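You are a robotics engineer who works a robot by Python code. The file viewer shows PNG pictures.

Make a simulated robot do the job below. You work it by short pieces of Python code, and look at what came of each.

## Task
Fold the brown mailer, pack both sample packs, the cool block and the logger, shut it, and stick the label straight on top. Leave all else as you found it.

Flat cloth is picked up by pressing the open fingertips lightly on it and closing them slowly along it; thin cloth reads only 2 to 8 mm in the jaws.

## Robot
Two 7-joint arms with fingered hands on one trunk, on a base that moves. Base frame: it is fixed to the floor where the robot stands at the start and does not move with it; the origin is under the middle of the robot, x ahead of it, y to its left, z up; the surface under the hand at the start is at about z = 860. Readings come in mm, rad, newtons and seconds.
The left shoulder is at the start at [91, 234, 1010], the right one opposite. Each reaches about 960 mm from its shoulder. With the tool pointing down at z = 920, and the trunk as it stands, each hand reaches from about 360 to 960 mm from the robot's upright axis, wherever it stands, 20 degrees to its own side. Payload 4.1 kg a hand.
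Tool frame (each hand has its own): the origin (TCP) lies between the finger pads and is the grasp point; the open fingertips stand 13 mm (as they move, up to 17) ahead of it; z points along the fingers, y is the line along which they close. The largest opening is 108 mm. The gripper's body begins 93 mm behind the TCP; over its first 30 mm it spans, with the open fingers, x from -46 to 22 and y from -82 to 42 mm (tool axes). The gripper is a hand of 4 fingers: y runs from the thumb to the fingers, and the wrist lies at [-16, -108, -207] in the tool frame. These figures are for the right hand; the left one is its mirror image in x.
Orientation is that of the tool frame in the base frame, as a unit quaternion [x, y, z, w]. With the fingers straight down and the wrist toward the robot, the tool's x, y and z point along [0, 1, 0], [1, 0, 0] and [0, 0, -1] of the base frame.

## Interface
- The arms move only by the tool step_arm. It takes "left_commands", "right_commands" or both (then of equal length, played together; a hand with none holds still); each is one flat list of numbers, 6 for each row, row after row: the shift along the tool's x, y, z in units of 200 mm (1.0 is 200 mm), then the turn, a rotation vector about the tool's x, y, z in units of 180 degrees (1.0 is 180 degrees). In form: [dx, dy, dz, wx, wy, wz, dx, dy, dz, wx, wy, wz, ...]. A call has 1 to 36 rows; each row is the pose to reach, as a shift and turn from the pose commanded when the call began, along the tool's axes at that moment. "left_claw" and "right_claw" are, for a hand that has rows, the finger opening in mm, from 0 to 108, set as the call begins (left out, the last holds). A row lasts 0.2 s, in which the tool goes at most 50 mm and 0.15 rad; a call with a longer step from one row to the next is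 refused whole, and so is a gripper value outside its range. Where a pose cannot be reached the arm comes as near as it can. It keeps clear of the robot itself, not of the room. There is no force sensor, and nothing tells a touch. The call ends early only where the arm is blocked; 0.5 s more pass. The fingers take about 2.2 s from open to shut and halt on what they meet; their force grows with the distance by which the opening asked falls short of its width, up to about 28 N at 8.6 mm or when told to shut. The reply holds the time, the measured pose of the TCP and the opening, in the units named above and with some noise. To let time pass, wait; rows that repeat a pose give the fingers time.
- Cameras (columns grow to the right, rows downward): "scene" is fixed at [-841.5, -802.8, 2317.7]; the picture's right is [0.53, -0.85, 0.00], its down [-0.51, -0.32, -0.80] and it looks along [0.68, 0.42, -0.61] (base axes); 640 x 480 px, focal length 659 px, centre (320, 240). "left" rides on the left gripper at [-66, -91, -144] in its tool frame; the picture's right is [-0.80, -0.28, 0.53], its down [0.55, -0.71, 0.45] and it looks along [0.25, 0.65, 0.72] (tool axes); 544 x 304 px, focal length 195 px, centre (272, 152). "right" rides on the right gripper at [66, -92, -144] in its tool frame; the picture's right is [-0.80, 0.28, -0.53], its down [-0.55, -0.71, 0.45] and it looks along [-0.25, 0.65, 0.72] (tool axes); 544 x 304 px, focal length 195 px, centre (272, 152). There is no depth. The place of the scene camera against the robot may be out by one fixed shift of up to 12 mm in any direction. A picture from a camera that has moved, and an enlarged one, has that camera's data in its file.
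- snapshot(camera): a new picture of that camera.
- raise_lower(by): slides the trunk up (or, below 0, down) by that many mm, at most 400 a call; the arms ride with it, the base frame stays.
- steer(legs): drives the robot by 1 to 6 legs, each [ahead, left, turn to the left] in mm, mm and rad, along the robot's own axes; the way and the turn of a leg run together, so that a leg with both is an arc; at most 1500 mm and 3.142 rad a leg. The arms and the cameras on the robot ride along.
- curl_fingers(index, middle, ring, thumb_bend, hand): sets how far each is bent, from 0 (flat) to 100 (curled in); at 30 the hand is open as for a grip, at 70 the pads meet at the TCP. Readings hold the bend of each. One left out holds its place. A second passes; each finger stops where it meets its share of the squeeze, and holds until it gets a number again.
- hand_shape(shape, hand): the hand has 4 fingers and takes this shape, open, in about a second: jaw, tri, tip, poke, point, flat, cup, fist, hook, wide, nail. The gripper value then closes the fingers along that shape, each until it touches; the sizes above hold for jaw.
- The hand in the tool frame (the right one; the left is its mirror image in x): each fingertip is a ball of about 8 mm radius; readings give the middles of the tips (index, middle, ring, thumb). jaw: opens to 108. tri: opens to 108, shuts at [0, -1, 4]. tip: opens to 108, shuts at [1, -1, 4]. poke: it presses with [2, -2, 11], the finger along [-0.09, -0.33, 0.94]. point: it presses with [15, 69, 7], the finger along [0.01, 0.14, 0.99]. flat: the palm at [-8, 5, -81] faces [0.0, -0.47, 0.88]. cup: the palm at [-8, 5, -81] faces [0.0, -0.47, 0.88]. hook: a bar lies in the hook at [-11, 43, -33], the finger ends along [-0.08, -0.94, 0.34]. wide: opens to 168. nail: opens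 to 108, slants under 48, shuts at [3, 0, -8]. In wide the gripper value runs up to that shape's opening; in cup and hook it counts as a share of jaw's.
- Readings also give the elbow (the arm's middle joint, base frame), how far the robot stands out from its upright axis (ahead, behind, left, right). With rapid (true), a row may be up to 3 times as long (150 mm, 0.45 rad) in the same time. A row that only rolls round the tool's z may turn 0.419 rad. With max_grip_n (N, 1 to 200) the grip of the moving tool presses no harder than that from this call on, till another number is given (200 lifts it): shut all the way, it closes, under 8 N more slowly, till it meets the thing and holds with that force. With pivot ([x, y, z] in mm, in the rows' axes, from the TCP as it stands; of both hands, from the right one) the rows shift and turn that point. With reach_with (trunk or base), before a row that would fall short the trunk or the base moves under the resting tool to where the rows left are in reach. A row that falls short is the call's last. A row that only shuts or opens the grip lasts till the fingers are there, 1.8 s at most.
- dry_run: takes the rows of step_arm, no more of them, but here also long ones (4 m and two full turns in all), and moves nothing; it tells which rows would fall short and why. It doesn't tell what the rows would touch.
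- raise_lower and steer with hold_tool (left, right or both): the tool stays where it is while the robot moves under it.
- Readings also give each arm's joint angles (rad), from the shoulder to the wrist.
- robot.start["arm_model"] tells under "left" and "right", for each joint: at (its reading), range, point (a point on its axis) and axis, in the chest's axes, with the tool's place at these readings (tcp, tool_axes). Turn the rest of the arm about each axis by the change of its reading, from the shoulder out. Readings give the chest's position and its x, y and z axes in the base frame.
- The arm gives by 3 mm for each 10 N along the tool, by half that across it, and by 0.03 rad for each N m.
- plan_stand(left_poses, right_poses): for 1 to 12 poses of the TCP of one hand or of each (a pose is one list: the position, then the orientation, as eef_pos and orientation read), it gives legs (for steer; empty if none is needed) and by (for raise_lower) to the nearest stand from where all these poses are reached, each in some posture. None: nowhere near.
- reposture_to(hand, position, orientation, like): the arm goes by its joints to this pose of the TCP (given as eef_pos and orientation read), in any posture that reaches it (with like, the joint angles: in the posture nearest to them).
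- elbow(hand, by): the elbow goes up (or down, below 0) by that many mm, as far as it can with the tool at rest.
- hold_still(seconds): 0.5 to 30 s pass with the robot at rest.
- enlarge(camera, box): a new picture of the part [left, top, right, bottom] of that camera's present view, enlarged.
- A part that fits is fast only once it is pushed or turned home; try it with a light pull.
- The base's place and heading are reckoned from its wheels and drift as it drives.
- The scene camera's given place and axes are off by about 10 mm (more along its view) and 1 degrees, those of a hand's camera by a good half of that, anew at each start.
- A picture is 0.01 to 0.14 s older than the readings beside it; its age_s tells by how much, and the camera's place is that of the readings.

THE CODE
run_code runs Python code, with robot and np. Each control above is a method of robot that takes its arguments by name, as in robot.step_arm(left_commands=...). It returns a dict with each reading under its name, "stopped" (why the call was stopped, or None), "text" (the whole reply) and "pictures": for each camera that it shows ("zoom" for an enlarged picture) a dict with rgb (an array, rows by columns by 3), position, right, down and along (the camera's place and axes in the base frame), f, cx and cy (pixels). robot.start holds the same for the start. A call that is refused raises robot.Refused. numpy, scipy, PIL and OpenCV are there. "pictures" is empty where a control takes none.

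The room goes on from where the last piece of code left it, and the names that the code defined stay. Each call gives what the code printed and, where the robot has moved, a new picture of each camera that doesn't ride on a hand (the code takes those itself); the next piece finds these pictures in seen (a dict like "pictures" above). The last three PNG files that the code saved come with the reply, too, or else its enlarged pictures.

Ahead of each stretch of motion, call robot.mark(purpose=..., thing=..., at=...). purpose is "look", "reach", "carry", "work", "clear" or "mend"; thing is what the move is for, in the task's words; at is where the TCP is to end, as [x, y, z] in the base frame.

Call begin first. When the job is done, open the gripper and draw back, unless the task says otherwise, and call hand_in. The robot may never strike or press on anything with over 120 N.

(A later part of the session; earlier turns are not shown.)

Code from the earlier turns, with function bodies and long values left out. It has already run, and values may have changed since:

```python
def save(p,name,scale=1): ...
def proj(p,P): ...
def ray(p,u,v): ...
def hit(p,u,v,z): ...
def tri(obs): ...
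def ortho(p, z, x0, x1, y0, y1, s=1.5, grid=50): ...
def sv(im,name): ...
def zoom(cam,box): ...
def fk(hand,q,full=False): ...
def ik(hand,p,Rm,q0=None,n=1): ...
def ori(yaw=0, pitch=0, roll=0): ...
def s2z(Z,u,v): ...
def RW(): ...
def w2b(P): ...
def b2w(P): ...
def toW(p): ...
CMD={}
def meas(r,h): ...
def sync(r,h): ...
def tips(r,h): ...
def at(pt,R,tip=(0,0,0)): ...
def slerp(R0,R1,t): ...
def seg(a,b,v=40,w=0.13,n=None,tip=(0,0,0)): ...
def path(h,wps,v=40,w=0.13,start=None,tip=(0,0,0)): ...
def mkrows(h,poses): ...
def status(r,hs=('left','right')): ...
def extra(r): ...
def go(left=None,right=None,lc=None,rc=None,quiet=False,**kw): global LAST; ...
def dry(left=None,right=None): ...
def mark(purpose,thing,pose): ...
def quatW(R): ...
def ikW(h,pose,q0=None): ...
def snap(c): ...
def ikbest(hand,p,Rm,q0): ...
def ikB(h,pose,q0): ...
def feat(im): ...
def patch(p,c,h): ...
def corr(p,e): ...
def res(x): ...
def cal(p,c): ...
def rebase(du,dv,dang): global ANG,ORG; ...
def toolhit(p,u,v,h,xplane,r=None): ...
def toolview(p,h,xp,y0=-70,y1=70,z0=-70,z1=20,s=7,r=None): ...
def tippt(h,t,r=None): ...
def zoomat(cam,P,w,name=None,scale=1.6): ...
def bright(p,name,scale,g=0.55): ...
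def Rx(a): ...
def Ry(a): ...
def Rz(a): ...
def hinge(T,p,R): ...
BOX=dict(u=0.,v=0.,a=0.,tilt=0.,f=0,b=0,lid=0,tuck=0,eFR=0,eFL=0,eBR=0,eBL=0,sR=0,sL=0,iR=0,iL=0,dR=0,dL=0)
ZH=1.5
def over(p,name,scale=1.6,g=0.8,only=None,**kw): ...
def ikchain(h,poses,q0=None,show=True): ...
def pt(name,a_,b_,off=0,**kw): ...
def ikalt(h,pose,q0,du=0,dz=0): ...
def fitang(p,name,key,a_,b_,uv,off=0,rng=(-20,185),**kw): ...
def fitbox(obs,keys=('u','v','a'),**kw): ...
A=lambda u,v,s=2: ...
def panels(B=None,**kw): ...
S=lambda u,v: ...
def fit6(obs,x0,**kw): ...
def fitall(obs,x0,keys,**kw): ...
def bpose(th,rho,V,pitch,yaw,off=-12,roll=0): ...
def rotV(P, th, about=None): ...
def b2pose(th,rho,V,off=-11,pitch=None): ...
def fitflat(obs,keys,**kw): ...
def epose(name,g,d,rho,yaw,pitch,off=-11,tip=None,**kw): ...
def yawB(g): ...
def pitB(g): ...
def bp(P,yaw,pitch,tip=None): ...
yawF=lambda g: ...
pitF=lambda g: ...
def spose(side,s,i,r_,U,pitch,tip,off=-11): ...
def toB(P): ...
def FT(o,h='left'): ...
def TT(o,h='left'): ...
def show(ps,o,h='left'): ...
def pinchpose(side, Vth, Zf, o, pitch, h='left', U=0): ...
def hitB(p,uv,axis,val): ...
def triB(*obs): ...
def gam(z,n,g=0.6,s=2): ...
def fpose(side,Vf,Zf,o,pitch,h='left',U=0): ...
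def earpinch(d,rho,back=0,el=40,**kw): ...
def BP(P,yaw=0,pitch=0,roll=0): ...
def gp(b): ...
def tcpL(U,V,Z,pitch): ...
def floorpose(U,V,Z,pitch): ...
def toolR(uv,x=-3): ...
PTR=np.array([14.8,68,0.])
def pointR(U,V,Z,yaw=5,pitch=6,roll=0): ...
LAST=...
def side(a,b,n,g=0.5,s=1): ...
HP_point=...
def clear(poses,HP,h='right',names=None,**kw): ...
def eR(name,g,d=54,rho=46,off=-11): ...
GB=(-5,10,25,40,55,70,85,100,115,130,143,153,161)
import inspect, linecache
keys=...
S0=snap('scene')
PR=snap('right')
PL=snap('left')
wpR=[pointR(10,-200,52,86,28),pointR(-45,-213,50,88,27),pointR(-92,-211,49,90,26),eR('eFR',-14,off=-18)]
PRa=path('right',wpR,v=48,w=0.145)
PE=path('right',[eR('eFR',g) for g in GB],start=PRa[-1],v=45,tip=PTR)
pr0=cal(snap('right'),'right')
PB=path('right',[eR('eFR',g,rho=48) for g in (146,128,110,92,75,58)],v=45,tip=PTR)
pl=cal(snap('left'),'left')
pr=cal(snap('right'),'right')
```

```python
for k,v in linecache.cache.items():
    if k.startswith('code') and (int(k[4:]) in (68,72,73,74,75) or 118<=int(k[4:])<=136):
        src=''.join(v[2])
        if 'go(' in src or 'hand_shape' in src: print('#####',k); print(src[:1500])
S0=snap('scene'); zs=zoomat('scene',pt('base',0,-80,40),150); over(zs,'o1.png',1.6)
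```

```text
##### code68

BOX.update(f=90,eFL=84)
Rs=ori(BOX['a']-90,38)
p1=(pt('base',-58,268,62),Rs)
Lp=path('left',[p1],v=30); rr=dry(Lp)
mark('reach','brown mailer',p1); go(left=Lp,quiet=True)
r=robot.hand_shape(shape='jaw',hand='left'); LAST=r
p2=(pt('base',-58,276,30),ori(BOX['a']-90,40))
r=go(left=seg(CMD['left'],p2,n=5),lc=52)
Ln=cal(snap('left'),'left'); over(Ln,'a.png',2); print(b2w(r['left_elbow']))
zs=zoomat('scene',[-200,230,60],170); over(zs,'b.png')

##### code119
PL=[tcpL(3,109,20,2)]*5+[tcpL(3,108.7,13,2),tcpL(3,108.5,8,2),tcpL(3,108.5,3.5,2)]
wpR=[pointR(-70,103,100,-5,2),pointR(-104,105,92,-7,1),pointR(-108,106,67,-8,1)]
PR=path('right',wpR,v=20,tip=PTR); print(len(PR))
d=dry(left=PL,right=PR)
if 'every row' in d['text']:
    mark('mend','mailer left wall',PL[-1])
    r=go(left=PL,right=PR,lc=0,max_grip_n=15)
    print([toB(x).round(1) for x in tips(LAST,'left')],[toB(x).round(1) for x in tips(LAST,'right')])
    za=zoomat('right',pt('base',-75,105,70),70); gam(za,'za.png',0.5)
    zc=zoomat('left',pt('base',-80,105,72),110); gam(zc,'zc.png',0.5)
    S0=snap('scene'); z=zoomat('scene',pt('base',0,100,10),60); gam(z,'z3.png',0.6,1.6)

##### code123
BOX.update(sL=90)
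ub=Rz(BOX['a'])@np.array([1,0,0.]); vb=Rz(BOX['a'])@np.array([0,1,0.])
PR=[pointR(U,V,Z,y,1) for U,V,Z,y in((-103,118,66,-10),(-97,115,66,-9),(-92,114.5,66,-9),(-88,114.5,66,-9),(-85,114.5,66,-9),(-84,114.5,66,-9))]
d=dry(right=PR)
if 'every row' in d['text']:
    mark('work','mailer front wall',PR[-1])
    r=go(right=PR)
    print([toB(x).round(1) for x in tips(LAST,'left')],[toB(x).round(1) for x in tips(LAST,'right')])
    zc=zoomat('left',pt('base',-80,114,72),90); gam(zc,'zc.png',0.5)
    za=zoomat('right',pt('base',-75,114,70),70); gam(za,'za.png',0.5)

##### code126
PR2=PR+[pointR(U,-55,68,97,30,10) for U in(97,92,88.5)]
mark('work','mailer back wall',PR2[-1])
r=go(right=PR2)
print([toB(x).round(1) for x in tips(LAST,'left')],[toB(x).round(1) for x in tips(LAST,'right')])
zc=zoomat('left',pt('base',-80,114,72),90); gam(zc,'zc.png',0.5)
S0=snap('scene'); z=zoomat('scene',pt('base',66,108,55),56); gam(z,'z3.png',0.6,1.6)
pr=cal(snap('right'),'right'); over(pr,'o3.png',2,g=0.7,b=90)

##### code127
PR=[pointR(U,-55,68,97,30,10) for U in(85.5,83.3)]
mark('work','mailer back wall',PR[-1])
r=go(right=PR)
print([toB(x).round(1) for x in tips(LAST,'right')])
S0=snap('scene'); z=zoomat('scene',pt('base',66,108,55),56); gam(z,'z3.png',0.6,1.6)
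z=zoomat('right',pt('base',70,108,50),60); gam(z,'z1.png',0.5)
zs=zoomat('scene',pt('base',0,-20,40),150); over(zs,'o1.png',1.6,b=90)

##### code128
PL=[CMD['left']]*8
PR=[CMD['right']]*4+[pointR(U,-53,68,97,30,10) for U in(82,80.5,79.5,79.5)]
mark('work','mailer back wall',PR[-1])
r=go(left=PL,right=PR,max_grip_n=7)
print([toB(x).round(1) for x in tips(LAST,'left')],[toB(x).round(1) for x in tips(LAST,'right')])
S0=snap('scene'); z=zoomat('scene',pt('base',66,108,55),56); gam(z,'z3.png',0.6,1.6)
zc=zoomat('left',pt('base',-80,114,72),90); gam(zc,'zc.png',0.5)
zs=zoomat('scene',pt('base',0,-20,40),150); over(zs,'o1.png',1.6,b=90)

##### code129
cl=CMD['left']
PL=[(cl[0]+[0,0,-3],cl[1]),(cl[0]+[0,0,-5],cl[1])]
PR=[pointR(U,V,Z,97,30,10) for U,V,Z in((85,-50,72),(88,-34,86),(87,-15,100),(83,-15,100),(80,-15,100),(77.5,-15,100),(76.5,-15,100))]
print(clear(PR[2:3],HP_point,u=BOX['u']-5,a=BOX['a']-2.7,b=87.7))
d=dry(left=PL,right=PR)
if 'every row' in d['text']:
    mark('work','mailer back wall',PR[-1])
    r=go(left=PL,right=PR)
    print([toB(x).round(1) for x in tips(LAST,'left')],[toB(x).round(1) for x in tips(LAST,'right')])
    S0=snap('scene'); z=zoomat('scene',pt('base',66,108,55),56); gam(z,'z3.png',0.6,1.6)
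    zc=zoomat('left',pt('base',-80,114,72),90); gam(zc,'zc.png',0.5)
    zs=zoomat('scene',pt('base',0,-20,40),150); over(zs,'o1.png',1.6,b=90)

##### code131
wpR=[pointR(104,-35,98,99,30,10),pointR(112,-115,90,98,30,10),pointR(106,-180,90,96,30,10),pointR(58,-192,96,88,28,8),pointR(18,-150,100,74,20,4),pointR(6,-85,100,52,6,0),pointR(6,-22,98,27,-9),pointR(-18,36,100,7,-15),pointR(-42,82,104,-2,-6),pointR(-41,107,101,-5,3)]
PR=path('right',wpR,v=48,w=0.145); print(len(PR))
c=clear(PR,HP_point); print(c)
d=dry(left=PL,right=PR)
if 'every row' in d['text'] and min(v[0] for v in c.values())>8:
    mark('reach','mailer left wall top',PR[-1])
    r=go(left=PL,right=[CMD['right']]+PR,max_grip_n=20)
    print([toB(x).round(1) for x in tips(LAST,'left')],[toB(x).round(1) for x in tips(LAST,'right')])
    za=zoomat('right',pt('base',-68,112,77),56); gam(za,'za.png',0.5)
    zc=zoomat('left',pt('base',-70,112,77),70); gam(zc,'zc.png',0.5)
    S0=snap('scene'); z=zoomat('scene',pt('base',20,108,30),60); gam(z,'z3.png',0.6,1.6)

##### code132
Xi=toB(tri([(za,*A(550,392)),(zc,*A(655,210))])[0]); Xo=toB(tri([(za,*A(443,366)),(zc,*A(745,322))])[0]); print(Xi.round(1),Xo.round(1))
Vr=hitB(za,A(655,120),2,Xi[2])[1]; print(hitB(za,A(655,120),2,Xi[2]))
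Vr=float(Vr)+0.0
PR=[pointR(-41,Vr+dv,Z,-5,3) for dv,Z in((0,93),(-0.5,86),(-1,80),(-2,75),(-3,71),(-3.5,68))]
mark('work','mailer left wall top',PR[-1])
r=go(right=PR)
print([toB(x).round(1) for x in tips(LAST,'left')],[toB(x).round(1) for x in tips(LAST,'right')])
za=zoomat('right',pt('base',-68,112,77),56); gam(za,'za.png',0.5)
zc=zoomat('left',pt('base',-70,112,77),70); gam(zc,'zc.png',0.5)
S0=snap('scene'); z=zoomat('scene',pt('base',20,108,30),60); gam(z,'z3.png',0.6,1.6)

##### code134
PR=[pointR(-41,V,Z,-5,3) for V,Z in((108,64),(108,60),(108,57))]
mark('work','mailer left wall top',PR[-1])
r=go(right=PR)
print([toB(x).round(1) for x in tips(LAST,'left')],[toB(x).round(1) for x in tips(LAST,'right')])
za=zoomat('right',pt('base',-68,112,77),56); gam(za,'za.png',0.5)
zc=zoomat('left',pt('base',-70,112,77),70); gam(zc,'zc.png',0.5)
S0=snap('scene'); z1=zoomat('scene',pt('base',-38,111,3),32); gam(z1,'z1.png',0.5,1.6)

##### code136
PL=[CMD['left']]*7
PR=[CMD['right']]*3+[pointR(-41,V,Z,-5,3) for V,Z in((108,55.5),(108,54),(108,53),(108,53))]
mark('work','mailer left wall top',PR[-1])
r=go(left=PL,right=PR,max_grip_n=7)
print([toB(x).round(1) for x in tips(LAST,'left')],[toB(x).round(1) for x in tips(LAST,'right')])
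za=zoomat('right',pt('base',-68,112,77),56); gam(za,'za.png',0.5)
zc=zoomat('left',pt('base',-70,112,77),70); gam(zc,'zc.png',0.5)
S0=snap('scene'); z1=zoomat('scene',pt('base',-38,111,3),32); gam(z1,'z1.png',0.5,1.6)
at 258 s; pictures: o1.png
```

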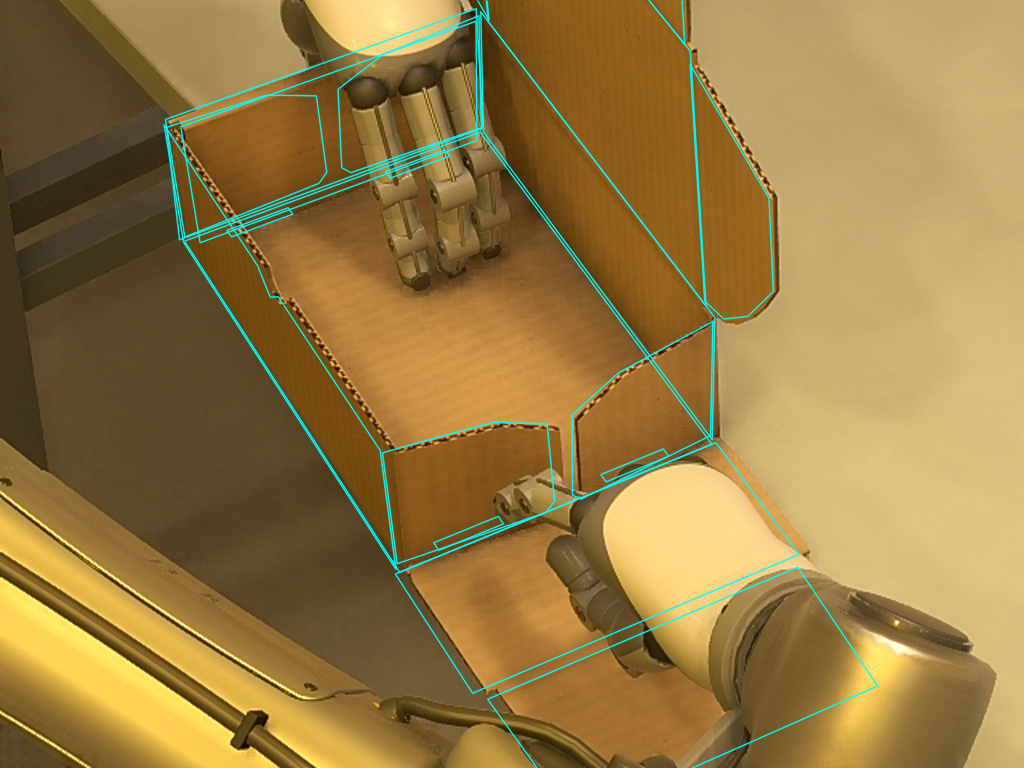

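```python
obs=[(zs,'base',56,-111,S(673,452)),(zs,'base',25,-111,S(614,477)),(zs,'base',-25,-111,S(505,523)),(zs,'base',-56,-111,S(447,546)),(zs,'sR',78,-192,S(808,552)),(zs,'sR',-78,-192,S(484,690)),
     (zs,'b',151,-115,S(714,319)),(zs,'f',-151,-11.5,S(289,298)),(zs,'f',-151,-115,S(394,452)),(zs,'sL',-78,192,S(171,126)),
     (pr,'iR',-71,-272,A(378,480)),(pl,'base',-78,118,A(753,316))]
d=fitbox(obs,keys=('u','v','a','f','b')); BOX.update(d)
ub=Rz(BOX['a'])@np.array([1,0,0.]); vb=Rz(BOX['a'])@np.array([0,1,0.])
over(zs,'o1.png',1.6)
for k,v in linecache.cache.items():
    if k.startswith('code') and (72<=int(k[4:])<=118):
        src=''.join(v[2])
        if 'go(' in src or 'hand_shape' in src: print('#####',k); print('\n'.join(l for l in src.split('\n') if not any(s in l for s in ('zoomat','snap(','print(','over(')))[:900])
```

```text
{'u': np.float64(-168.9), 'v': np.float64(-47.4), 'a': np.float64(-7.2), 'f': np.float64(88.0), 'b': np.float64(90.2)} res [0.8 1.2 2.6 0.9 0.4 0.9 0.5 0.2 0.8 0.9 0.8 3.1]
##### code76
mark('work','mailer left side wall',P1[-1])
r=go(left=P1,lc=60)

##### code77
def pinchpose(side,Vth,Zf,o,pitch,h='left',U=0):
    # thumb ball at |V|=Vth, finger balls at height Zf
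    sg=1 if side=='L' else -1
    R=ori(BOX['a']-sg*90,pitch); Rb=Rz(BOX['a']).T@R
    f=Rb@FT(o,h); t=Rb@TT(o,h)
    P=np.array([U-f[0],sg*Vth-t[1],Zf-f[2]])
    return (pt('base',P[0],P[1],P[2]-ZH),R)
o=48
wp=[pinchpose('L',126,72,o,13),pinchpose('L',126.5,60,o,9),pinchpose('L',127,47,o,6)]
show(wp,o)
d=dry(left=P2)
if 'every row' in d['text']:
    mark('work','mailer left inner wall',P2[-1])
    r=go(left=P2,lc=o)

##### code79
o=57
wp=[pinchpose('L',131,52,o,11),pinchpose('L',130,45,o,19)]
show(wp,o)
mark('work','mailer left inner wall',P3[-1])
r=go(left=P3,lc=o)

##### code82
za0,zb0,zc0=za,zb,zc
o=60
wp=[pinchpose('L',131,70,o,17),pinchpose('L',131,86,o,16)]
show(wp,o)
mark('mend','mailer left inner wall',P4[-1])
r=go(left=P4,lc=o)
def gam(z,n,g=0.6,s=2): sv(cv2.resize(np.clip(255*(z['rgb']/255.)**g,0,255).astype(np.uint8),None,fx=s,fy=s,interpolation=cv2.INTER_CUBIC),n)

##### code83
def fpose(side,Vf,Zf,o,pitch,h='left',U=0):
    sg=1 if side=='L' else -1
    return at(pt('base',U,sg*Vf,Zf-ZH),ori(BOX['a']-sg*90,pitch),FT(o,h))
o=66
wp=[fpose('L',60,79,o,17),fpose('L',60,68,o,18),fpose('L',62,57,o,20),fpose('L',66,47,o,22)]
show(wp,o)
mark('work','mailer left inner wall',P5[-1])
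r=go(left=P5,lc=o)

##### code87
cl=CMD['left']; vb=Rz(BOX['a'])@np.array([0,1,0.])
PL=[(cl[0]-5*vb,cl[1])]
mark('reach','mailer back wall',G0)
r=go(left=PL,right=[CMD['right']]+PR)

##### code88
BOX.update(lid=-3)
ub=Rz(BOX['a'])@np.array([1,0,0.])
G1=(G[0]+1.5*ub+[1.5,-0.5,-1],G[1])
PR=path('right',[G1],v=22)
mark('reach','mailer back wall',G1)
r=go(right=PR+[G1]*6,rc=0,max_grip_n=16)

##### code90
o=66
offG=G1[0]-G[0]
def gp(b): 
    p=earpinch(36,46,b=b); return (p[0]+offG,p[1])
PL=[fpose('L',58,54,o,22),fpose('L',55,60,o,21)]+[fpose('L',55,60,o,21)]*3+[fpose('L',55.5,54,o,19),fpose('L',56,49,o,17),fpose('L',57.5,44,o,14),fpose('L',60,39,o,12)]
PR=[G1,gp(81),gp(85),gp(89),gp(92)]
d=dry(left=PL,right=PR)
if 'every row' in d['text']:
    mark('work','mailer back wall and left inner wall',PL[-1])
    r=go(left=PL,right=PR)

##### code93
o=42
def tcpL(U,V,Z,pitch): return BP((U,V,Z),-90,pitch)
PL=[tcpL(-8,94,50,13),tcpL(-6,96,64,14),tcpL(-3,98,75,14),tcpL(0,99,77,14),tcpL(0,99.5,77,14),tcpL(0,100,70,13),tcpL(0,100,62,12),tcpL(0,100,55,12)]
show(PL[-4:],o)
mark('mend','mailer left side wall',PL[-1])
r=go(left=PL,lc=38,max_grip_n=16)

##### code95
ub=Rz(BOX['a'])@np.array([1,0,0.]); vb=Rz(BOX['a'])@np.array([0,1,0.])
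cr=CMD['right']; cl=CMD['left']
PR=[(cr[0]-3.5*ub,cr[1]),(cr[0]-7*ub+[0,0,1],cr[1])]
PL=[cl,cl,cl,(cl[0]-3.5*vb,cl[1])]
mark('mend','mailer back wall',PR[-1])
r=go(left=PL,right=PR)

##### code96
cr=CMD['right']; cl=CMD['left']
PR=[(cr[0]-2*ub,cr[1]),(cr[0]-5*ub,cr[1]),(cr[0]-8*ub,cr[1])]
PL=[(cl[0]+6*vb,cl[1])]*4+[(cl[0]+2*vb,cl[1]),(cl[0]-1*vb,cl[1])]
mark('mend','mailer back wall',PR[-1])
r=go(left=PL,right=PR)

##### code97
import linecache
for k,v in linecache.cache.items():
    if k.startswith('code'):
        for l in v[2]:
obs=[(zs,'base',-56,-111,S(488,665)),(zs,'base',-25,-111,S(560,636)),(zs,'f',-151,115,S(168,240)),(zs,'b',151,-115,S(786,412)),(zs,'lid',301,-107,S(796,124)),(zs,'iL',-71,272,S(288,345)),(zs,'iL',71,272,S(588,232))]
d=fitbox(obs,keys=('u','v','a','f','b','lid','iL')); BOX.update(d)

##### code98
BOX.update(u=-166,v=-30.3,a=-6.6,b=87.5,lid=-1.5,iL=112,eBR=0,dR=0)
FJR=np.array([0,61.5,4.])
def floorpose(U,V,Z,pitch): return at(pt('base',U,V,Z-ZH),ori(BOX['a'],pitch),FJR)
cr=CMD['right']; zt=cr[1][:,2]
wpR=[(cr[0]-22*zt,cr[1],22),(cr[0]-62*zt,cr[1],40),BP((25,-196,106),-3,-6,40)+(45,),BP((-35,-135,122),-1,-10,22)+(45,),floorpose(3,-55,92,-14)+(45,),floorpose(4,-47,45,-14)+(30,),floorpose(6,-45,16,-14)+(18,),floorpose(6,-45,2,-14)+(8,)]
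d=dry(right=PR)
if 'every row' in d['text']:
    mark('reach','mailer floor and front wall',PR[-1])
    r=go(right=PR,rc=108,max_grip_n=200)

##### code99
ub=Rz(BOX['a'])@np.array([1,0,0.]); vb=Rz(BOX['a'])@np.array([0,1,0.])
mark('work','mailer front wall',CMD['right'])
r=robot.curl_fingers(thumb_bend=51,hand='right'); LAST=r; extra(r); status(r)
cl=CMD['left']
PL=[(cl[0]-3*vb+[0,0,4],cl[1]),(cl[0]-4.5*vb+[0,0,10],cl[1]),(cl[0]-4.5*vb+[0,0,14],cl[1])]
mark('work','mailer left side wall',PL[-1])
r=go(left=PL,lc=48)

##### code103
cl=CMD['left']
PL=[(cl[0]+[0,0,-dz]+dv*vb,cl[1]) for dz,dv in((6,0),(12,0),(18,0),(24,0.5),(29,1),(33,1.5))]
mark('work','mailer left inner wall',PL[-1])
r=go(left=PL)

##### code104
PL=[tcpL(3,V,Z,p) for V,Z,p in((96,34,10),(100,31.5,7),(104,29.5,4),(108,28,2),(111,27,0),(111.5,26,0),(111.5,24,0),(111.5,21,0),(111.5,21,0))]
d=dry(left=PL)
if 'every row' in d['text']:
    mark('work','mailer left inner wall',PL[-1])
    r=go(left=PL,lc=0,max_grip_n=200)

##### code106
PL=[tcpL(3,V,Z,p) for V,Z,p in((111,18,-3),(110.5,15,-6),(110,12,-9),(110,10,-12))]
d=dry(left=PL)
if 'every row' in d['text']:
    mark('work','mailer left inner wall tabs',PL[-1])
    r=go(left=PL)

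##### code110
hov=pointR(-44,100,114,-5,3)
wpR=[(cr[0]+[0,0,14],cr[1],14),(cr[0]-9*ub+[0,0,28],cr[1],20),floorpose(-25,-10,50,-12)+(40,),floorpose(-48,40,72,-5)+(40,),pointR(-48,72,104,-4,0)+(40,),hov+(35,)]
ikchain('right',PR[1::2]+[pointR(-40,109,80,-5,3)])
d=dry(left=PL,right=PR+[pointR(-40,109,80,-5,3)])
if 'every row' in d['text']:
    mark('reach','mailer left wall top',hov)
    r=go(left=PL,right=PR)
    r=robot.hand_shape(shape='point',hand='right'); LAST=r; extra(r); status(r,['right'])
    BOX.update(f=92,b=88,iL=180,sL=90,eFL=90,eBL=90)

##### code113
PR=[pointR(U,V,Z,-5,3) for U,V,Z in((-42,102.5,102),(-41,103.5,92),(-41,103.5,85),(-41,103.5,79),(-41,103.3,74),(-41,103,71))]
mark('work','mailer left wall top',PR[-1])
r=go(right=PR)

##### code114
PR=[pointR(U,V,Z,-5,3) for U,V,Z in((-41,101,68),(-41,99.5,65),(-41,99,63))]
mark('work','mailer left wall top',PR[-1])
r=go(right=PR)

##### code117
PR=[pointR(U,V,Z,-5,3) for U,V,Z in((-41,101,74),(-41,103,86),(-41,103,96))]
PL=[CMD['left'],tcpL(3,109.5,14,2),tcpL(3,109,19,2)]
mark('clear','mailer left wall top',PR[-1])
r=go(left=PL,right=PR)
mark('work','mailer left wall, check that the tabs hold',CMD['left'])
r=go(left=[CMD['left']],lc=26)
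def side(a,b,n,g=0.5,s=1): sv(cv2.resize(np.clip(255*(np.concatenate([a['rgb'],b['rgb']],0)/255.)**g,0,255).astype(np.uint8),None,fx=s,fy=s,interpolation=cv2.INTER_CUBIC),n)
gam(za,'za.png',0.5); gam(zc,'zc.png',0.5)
at 258 s; pictures: o1.png
```

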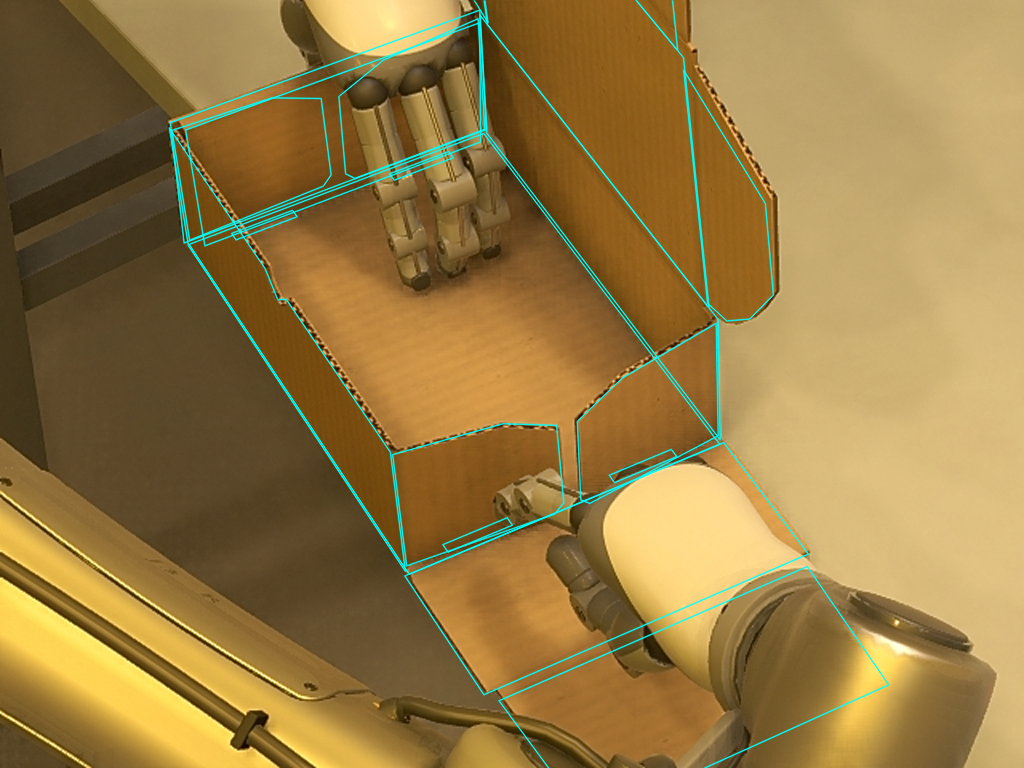

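```python
def sR(s,i,r_,U,pitch,o=108,off=-10,yaw=90):
    return at(pt('iR',U,-(198+r_),off,sR=s,iR=i),ori(BOX['a']+yaw,pitch),FT(o,'right'))
def fR(U,V,Z,pitch,o=108,yaw=90): return at(pt('base',U,V,Z-ZH),ori(BOX['a']+yaw,pitch),FT(o,'right'))
for yaw,pit in((90,70),(75,70),(60,70),(90,62),(75,62)):
    print('yaw',yaw,'pitch',pit)
    P=[pointR(-40,-215,56,90,32),pointR(-42,-270,45,(90+yaw)/2,45),fR(-42,-300,10,pit-8,yaw=yaw),fR(-42,-292,-16,pit,yaw=yaw),fR(-42,-262,-16,pit,yaw=yaw)]
    ikchain('right',P)
print(HP_point)
```

```text
yaw 90 pitch 70
   [-228. -315.   20.] e0 margin 0.91 j4 [ 0.6   1.39 -1.46  1.61 -0.02  0.94  0.74]
   [-236. -360.   -3.] e0 margin 0.69 j6 [ 0.49  1.27 -1.44  1.3   0.11  1.32  0.6 ]
   [-262. -371.  -42.] e0 margin 0.26 j6 [ 0.38  1.01 -1.39  0.89  0.18  1.75  0.53]
   [-260. -356.  -72.] e1 margin 0.00 j6 [ 0.43  0.79 -1.6   0.54  0.39  2.01  0.48]
   [-256. -326.  -72.] e0 margin 0.12 j6 [ 0.4   0.81 -1.46  0.69  0.27  1.89  0.5 ]
yaw 75 pitch 70
   [-228. -315.   20.] e0 margin 0.91 j4 [ 0.6   1.39 -1.46  1.61 -0.02  0.94  0.74]
   [-242. -360.   -3.] e0 margin 0.82 j6 [ 0.4   1.33 -1.38  1.43  0.2   1.18  0.54]
   [-270. -366.  -42.] e0 margin 0.53 j6 [ 0.23  1.13 -1.33  1.21  0.37  1.48  0.38]
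   [-266. -351.  -72.] e0 margin 0.33 j6 [ 0.2   0.91 -1.22  0.92  0.3   1.68  0.44]
   [-262. -322.  -72.] e0 margin 0.42 j6 [ 0.19  0.92 -1.21  1.02  0.29  1.59  0.42]
yaw 60 pitch 70
   [-228. -315.   20.] e0 margin 0.91 j4 [ 0.6   1.39 -1.46  1.61 -0.02  0.94  0.74]
   [-249. -360.   -3.] e0 margin 0.95 j6 [ 0.3   1.37 -1.32  1.56  0.31  1.06  0.46]
   [-276. -360.  -42.] e0 margin 0.75 j6 [ 0.06  1.19 -1.19  1.47  0.55  1.26  0.19]
   [-270. -346.  -72.] e0 margin 0.55 j6 [ 0.09  1.01 -1.23  1.23  0.54  1.46  0.2 ]
   [-267. -316.  -72.] e0 margin 0.63 j6 [ 0.09  1.   -1.22  1.3   0.53  1.38  0.16]
yaw 90 pitch 62
   [-228. -315.   20.] e0 margin 0.91 j4 [ 0.6   1.39 -1.46  1.61 -0.02  0.94  0.74]
   [-236. -360.   -3.] e0 margin 0.69 j6 [ 0.49  1.27 -1.44  1.3   0.11  1.32  0.6 ]
   [-263. -378.  -37.] e0 margin 0.43 j6 [ 0.41  1.14 -1.45  1.06  0.17  1.58  0.51]
   [-261. -363.  -68.] e0 margin 0.21 j6 [ 0.4   0.93 -1.47  0.77  0.23  1.79  0.49]
   [-257. -333.  -68.] e0 margin 0.32 j6 [ 0.39  0.95 -1.43  0.89  0.2   1.69  0.49]
yaw 75 pitch 62
   [-228. -315.   20.] e0 margin 0.91 j4 [ 0.6   1.39 -1.46  1.61 -0.02  0.94  0.74]
   [-242. -360.   -3.] e0 margin 0.82 j6 [ 0.4   1.33 -1.38  1.43  0.2   1.18  0.54]
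   [-272. -373.  -37.] e0 margin 0.69 j6 [ 0.24  1.24 -1.33  1.34  0.34  1.32  0.39]
   [-269. -358.  -68.] e0 margin 0.50 j6 [ 0.25  1.06 -1.36  1.11  0.37  1.51  0.37]
   [-265. -329.  -68.] e0 margin 0.59 j6 [ 0.24  1.06 -1.34  1.2   0.36  1.42  0.35]
[[  15.   68.    0.    9.]
 [  14.   64.  -25.   10.]
 [  13.   58.  -50.   11.]
 [  12.   48.  -75.   13.]
 [ -10.   45.  -75.   13.]
 [ -30.   42.  -78.   13.]
 [ -10.   35.  -35.   11.]
 [ -28.   33.  -40.   11.]
 [ -10.    5.  -40.   11.]
 [ -28.    3.  -45.   11.]
 [  11.   33.  -28.    9.]
 [  12.   10.  -32.   11.]
 [   8.  -20.  -50.   13.]
 [   0.  -30.  -80.   18.]
 [   5.   20. -100.   20.]
 [ -28.   20. -100.   20.]
 [ -10.  -10. -125.   30.]
 [ -14.  -50. -150.   36.]
 [ -16. -108. -207.   55.]
 [  66.  -92. -144.   22.]
 [  30.  -75. -160.   14.]]
at 258 s; pictures: none, as the robot has not moved
```

```python
PA=path('right',[pointR(-40,-200,56,88,33),pointR(-46,-255,48,82,47),fR(-42,-296,22,60,yaw=77),fR(-42,-300,2,67,yaw=75)],v=48,w=0.145)
print(len(PA),clear(PA,HP_point))
PS=[fR(-42,V,Z,70,yaw=75) for V,Z in((-292,-14),(-276,-24),(-260,-22))]
K1=[(2,1,60,-42,70,75),(8,3,60,-42,70,75),(15,6,59,-42,70,76),(23,9,58,-40,67,78),(32,13,57,-38,60,80),(42,17,56,-35,53,83),(52,21,55,-31,46,86),(62,25,54,-26,40,88),(72,30,53,-20,35,90),(81,35,53,-14,31,90)]
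PU=[sR(s,i,r_,U,p,yaw=y) for s,i,r_,U,p,y in K1]
allp=PA+PS+PU
print([round(np.linalg.norm(b[0]-a[0])) for a,b in zip(allp,allp[1:])])
d=dry(right=allp)
if 'every row' in d['text']:
    mark('reach','mailer right side flap',PS[-1])
    r=go(right=PA,quiet=True)
    r=robot.hand_shape(shape='jaw',hand='right'); LAST=r; extra(r); status(r,['right'])
    print([toB(x).round(1) for x in tips(LAST,'right')],b2w(r['right_elbow']))
    pr=cal(snap('right'),'right'); over(pr,'o3.png',2,g=0.7)
    S0=snap('scene'); zs=zoomat('scene',pt('base',-20,-200,20),150); over(zs,'o1.png',1.6)
```

```text
6 {'iR': (14.0, 5, 0), 'table': (-126.4, 5, 18)}
[26, 26, 21, 21, 24, 20, 19, 16, 20, 17, 20, 23, 27, 29, 28, 27, 27, 25]
dry: every row is in reach
right fingertips at the last pose, as now bent (base frame): [[207.0, 60.0, 1004.0], [186.0, -38.0, 1018.0], [198.0, -50.0, 1021.0], [190.0, 19.0, 1011.0]]
>> right joints allow a turn about the tool's z of: [5.061, -4.363]
t 260.4 stopped None
right pos [-267.  -362.9  -51.9] err [ 1.1 -0.9  1. ] rot [0.  0.2 0. ] open 99.4 q [ 0.24  1.06 -1.33  1.11  0.38  1.59  0.38]
   tips tool [[9.1, 61.6, 3.0], [-9.9, 52.2, 4.5], [-28.6, 54.7, 2.1], [-6.7, -57.3, 3.6]] 
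   tips W [[-265.1, -334.7, 3.6], [-248.4, -344.0, -5.7], [-231.5, -352.2, -2.5], [-268.1, -383.1, -106.1]]
[array([ -59.4, -297.1,    3.6]), array([ -41.7, -304.2,   -5.7]), array([ -23.9, -310.2,   -2.5]), array([ -56.4, -345.5, -106.1])] [-536.37304296 -539.59383706  209.        ]
at 261 s; pictures: scene, o3.png, o1.png
```

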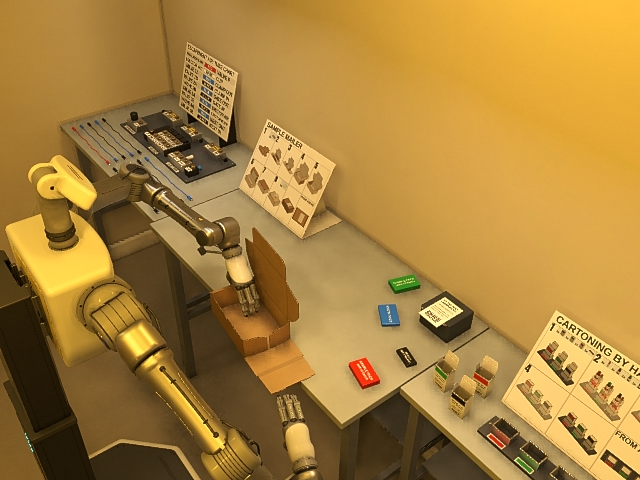

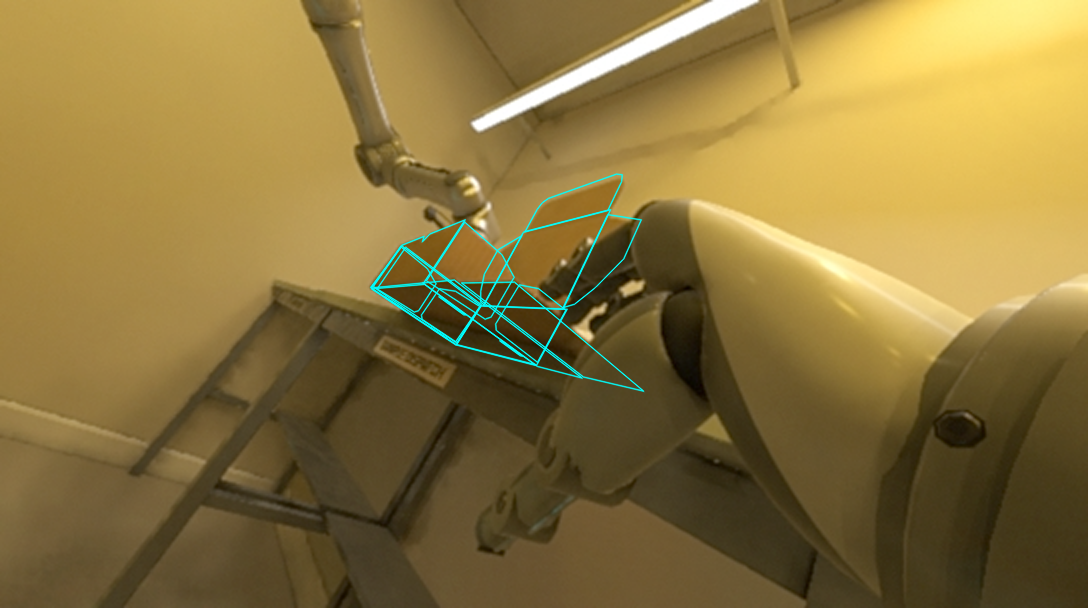

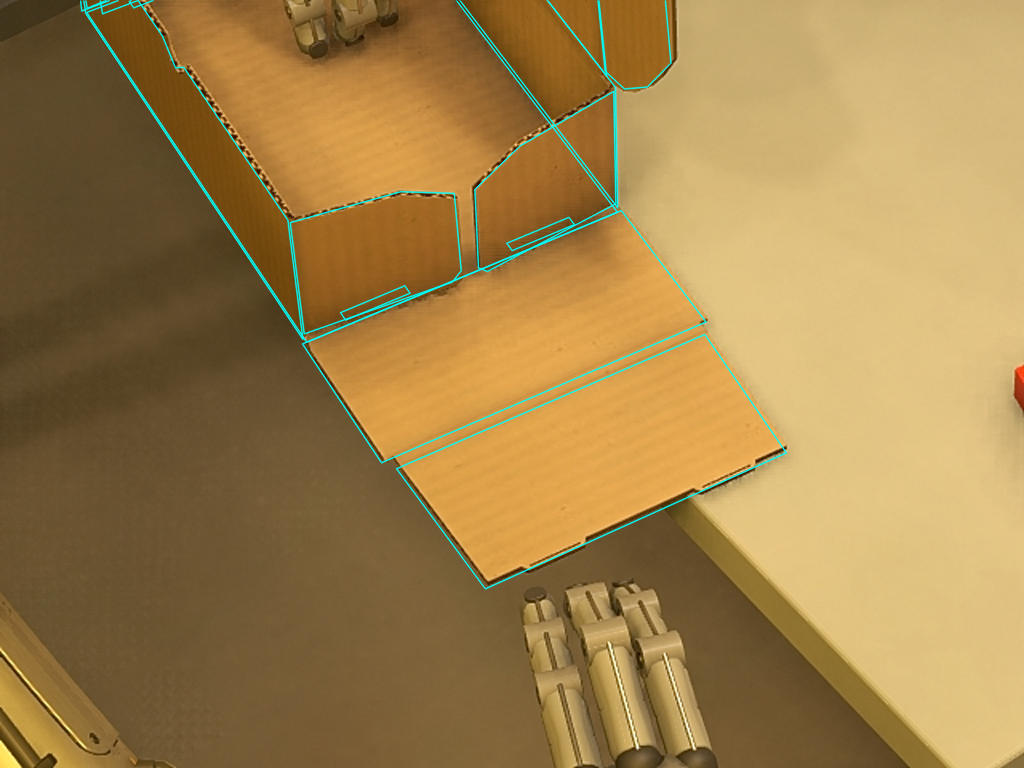

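```python
mark('work','mailer right side wall',PU[-1])
r=go(right=PS+PU,rc=108)
BOX.update(sR=81,iR=35,eFR=88,eBR=88)
print([toB(x).round(1) for x in tips(LAST,'right')],[toB(x).round(1) for x in tips(LAST,'left')])
pr=cal(snap('right'),'right'); over(pr,'o3.png',2,g=0.7)
pl=cal(snap('left'),'left'); over(pl,'o2.png',2,g=0.6)
S0=snap('scene'); zs=zoomat('scene',pt('base',0,-90,60),150); over(zs,'o1.png',1.6)
```

```text
>> right joints allow a turn about the tool's z of: [1.571, -6.283]
t 263.6 stopped None
right pos [-213.3 -211.7  109.4] err [0.6 0.5 1.8] rot [-0.4  0.3 -0.1] open 102.4 q [ 0.75  1.44 -1.42  1.94 -0.12  0.64  1.01]
   tips tool [[8.2, 62.2, 2.8], [-10.3, 62.5, 3.9], [-27.0, 62.2, -0.8], [-6.8, -61.3, 2.2]] 
   tips W [[-214.3, -156.1, 138.7], [-195.9, -157.7, 137.8], [-179.6, -162.5, 141.6], [-213.3, -263.8, 76.3]]
[array([ -31.4, -113.6,  138.7]), array([ -12.9, -112.8,  137.8]), array([   3.8, -115.5,  141.6]), array([ -16.9, -220.2,   76.3])] [array([ 1.9, 38.1, 12.1]), array([20.3, 38.4, 12.5]), array([37.8, 37.1, 15. ]), array([ 17.7, 160.6,  13.1])]
at 264 s; pictures: scene, o3.png, o2.png, o1.png
```

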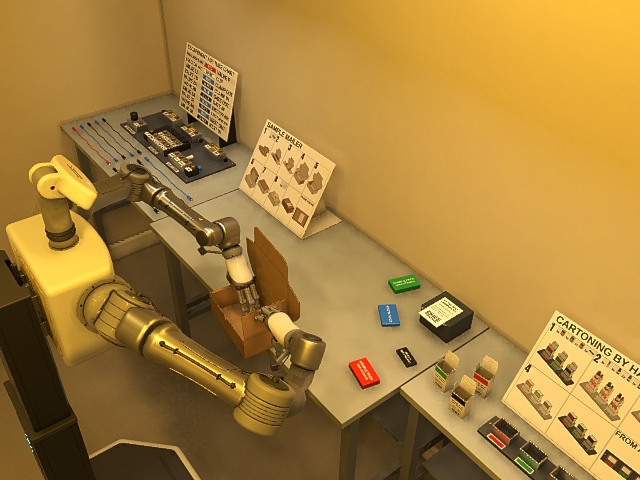

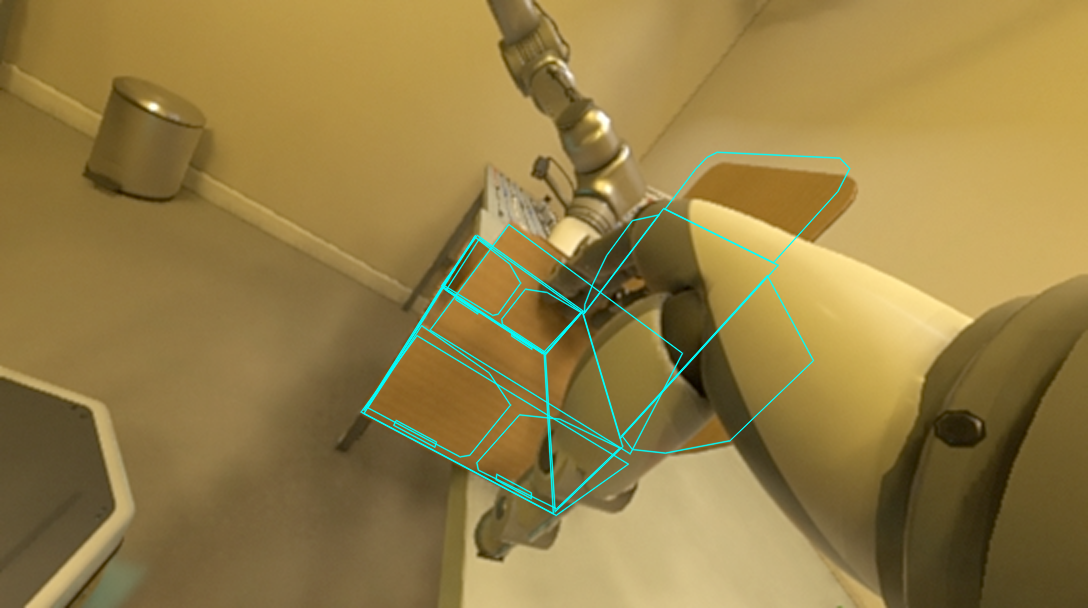

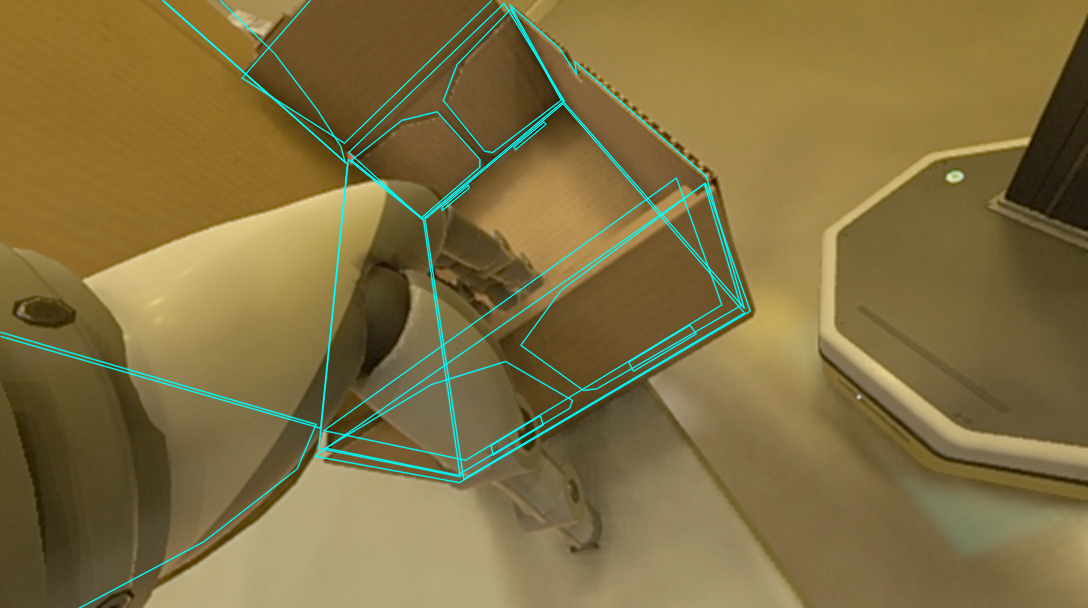

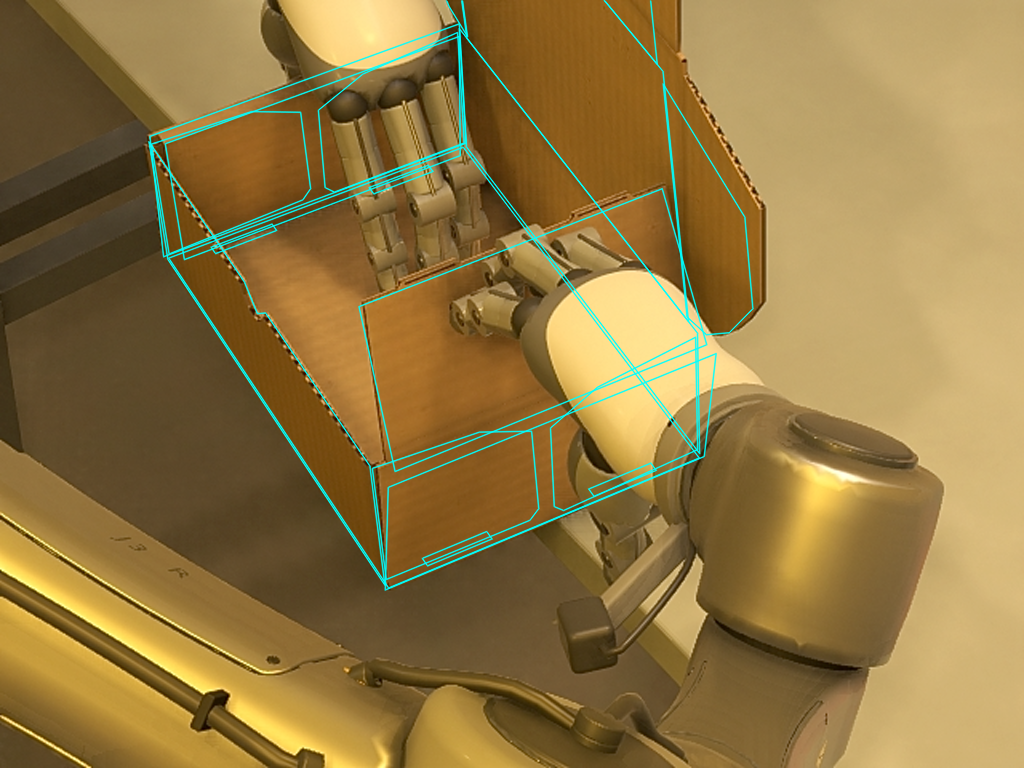

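```python
za=zoomat('left',pt('base',0,-114,45),110); gam(za,'za.png',0.5)
over(za,'zb.png',2,g=0.5)
z1=zoomat('right',pt('base',-76,-114,60),110); over(z1,'z1.png',2,g=0.6)
```

```text
at 264 s; pictures: za.png, zb.png, z1.png
```

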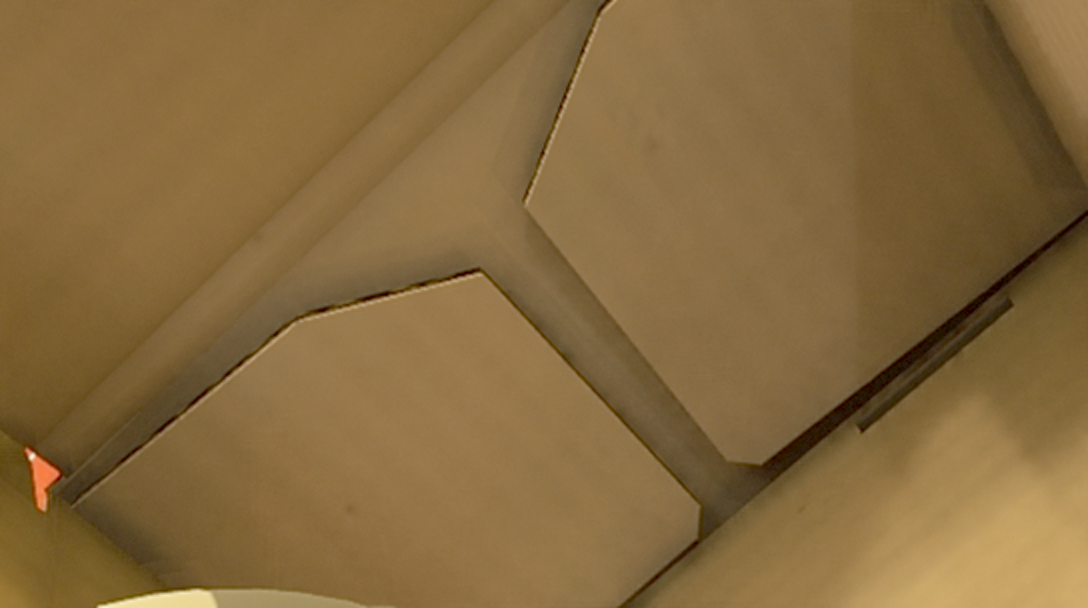

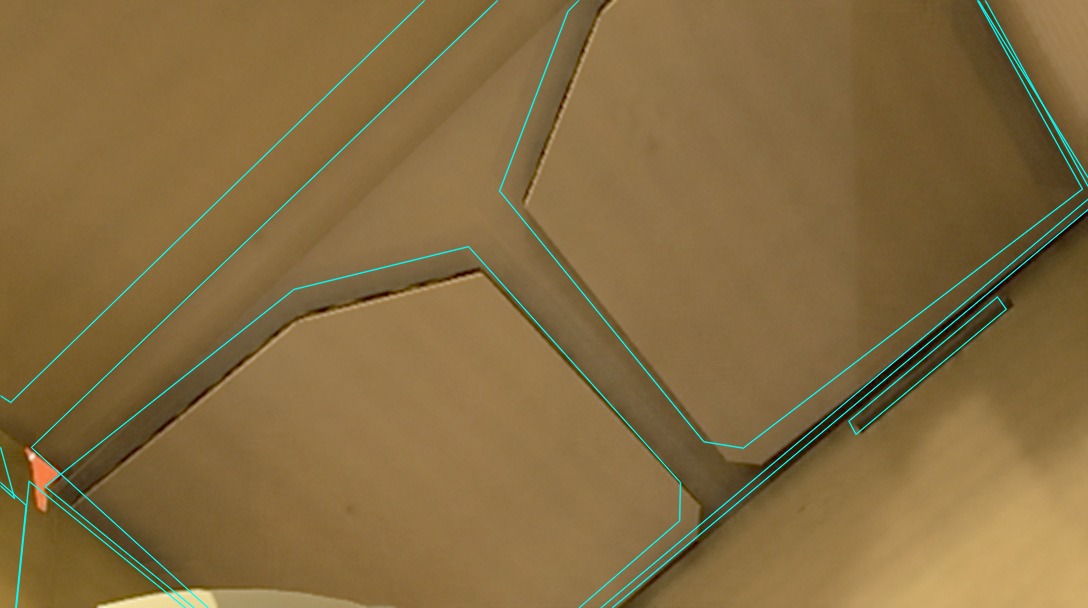

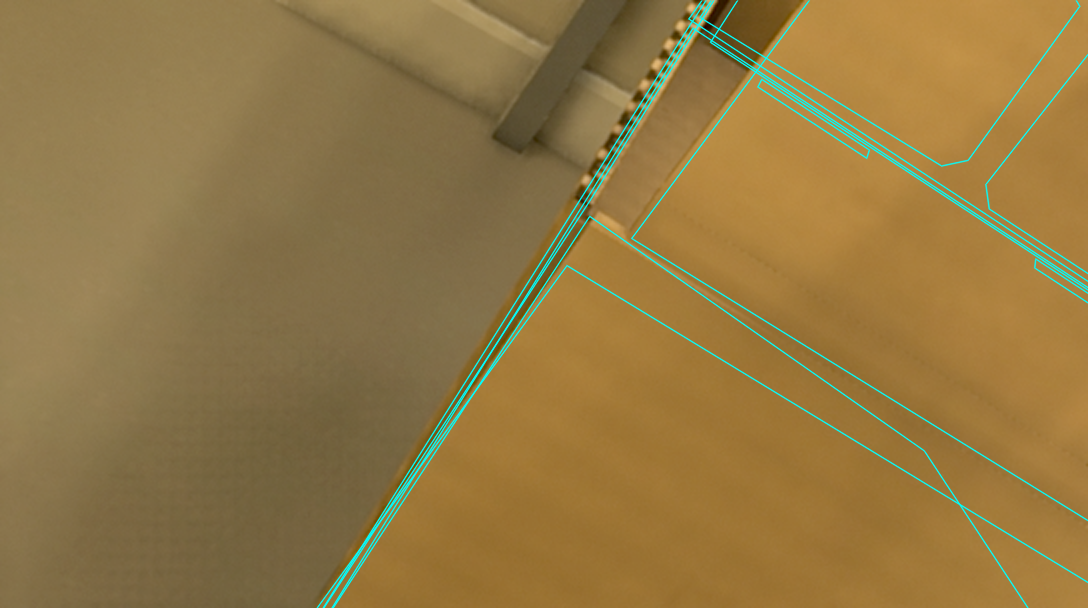

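```python
def tcpR(U,V,Z,pitch): return BP((U,V,Z),90,pitch)
K2=[(87,42,53,-9,28,100),(90,53,53,-4,25,90),(90,65,53,0,22,80),(90,77,53,3,19,70),(90,88,52,5,16,60),(90,98,51,6,14,50)]
PV=[sR(s,i,r_,U,p,o=o) for s,i,r_,U,p,o in K2]
for p,k in zip(PV,K2): show([p],k[-1],'right')
PV.append(tcpR(-3,-95.5,68,12)); show(PV[-1:],49,'right')
d=dry(right=PV)
if 'every row' in d['text']:
    mark('work','mailer right inner wall',PV[-1])
    r=go(right=PV,rc=49,max_grip_n=200)
    BOX.update(sR=90,iR=105,eFR=90,eBR=90)
    print([toB(x).round(1) for x in tips(LAST,'right')],[toB(x).round(1) for x in tips(LAST,'left')])
    pr=cal(snap('right'),'right'); over(pr,'o3.png',2,g=0.7)
    pl=cal(snap('left'),'left'); over(pl,'o2.png',2,g=0.6)
    S0=snap('scene'); zs=zoomat('scene',pt('base',0,-90,60),110); over(zs,'o1.png',1.6)
```

```text
tcp [ -19. -147.  109.] fing [ -9. -94. 132.] thumb [ -16. -195.   80.]
tcp [ -14. -128.  106.] fing [ -4. -78. 124.] thumb [ -11. -173.   82.]
tcp [ -10. -116.  102.] fing [  0. -70. 115.] thumb [  -7. -157.   82.]
tcp [  -7. -105.   96.] fing [  3. -64. 105.] thumb [  -4. -143.   80.]
tcp [ -5. -98.  89.] fing [  5. -61.  95.] thumb [  -2. -132.   76.]
tcp [ -4. -93.  82.] fing [  6. -60.  86.] thumb [  -1. -122.   72.]
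tcp [ -3. -96.  68.] fing [  7. -63.  70.] thumb [   0. -125.   59.]
dry: every row is in reach
right fingertips at the last pose, as now bent (base frame): [[266.0, 114.0, 939.0], [282.0, 107.0, 938.0], [297.0, 99.0, 942.0], [225.0, 1.0, 914.0]]
>> right joints allow a turn about the tool's z of: [2.793, -6.283]
t 265.6 stopped None
right pos [-182.8 -142.3   69.9] err [ 1.  -0.5  1.9] rot [-0.2  0.1 -0.2] open 45.7 q [ 1.24  1.22 -1.88  1.92 -0.42  0.32  1.46]
   tips tool [[7.9, 27.6, 4.0], [-10.0, 32.1, 4.2], [-27.3, 28.2, 0.3], [-1.8, -30.0, 2.6]] 
   tips W [[-187.1, -113.6, 71.6], [-168.8, -111.5, 72.3], [-152.2, -118.3, 75.3], [-184.8, -171.1, 61.2]]
[array([ -9.8, -68. ,  71.6]), array([  8.2, -63.6,  72.3]), array([ 25.4, -68.3,  75.3]), array([  -0.3, -124.7,   61.2])] [array([ 1.9, 37.6, 12.2]), array([20.3, 38.5, 12.5]), array([37.7, 36.7, 15.1]), array([ 17.6, 160.1,  13.2])]
at 266 s; pictures: scene, o3.png, o2.png, o1.png
```

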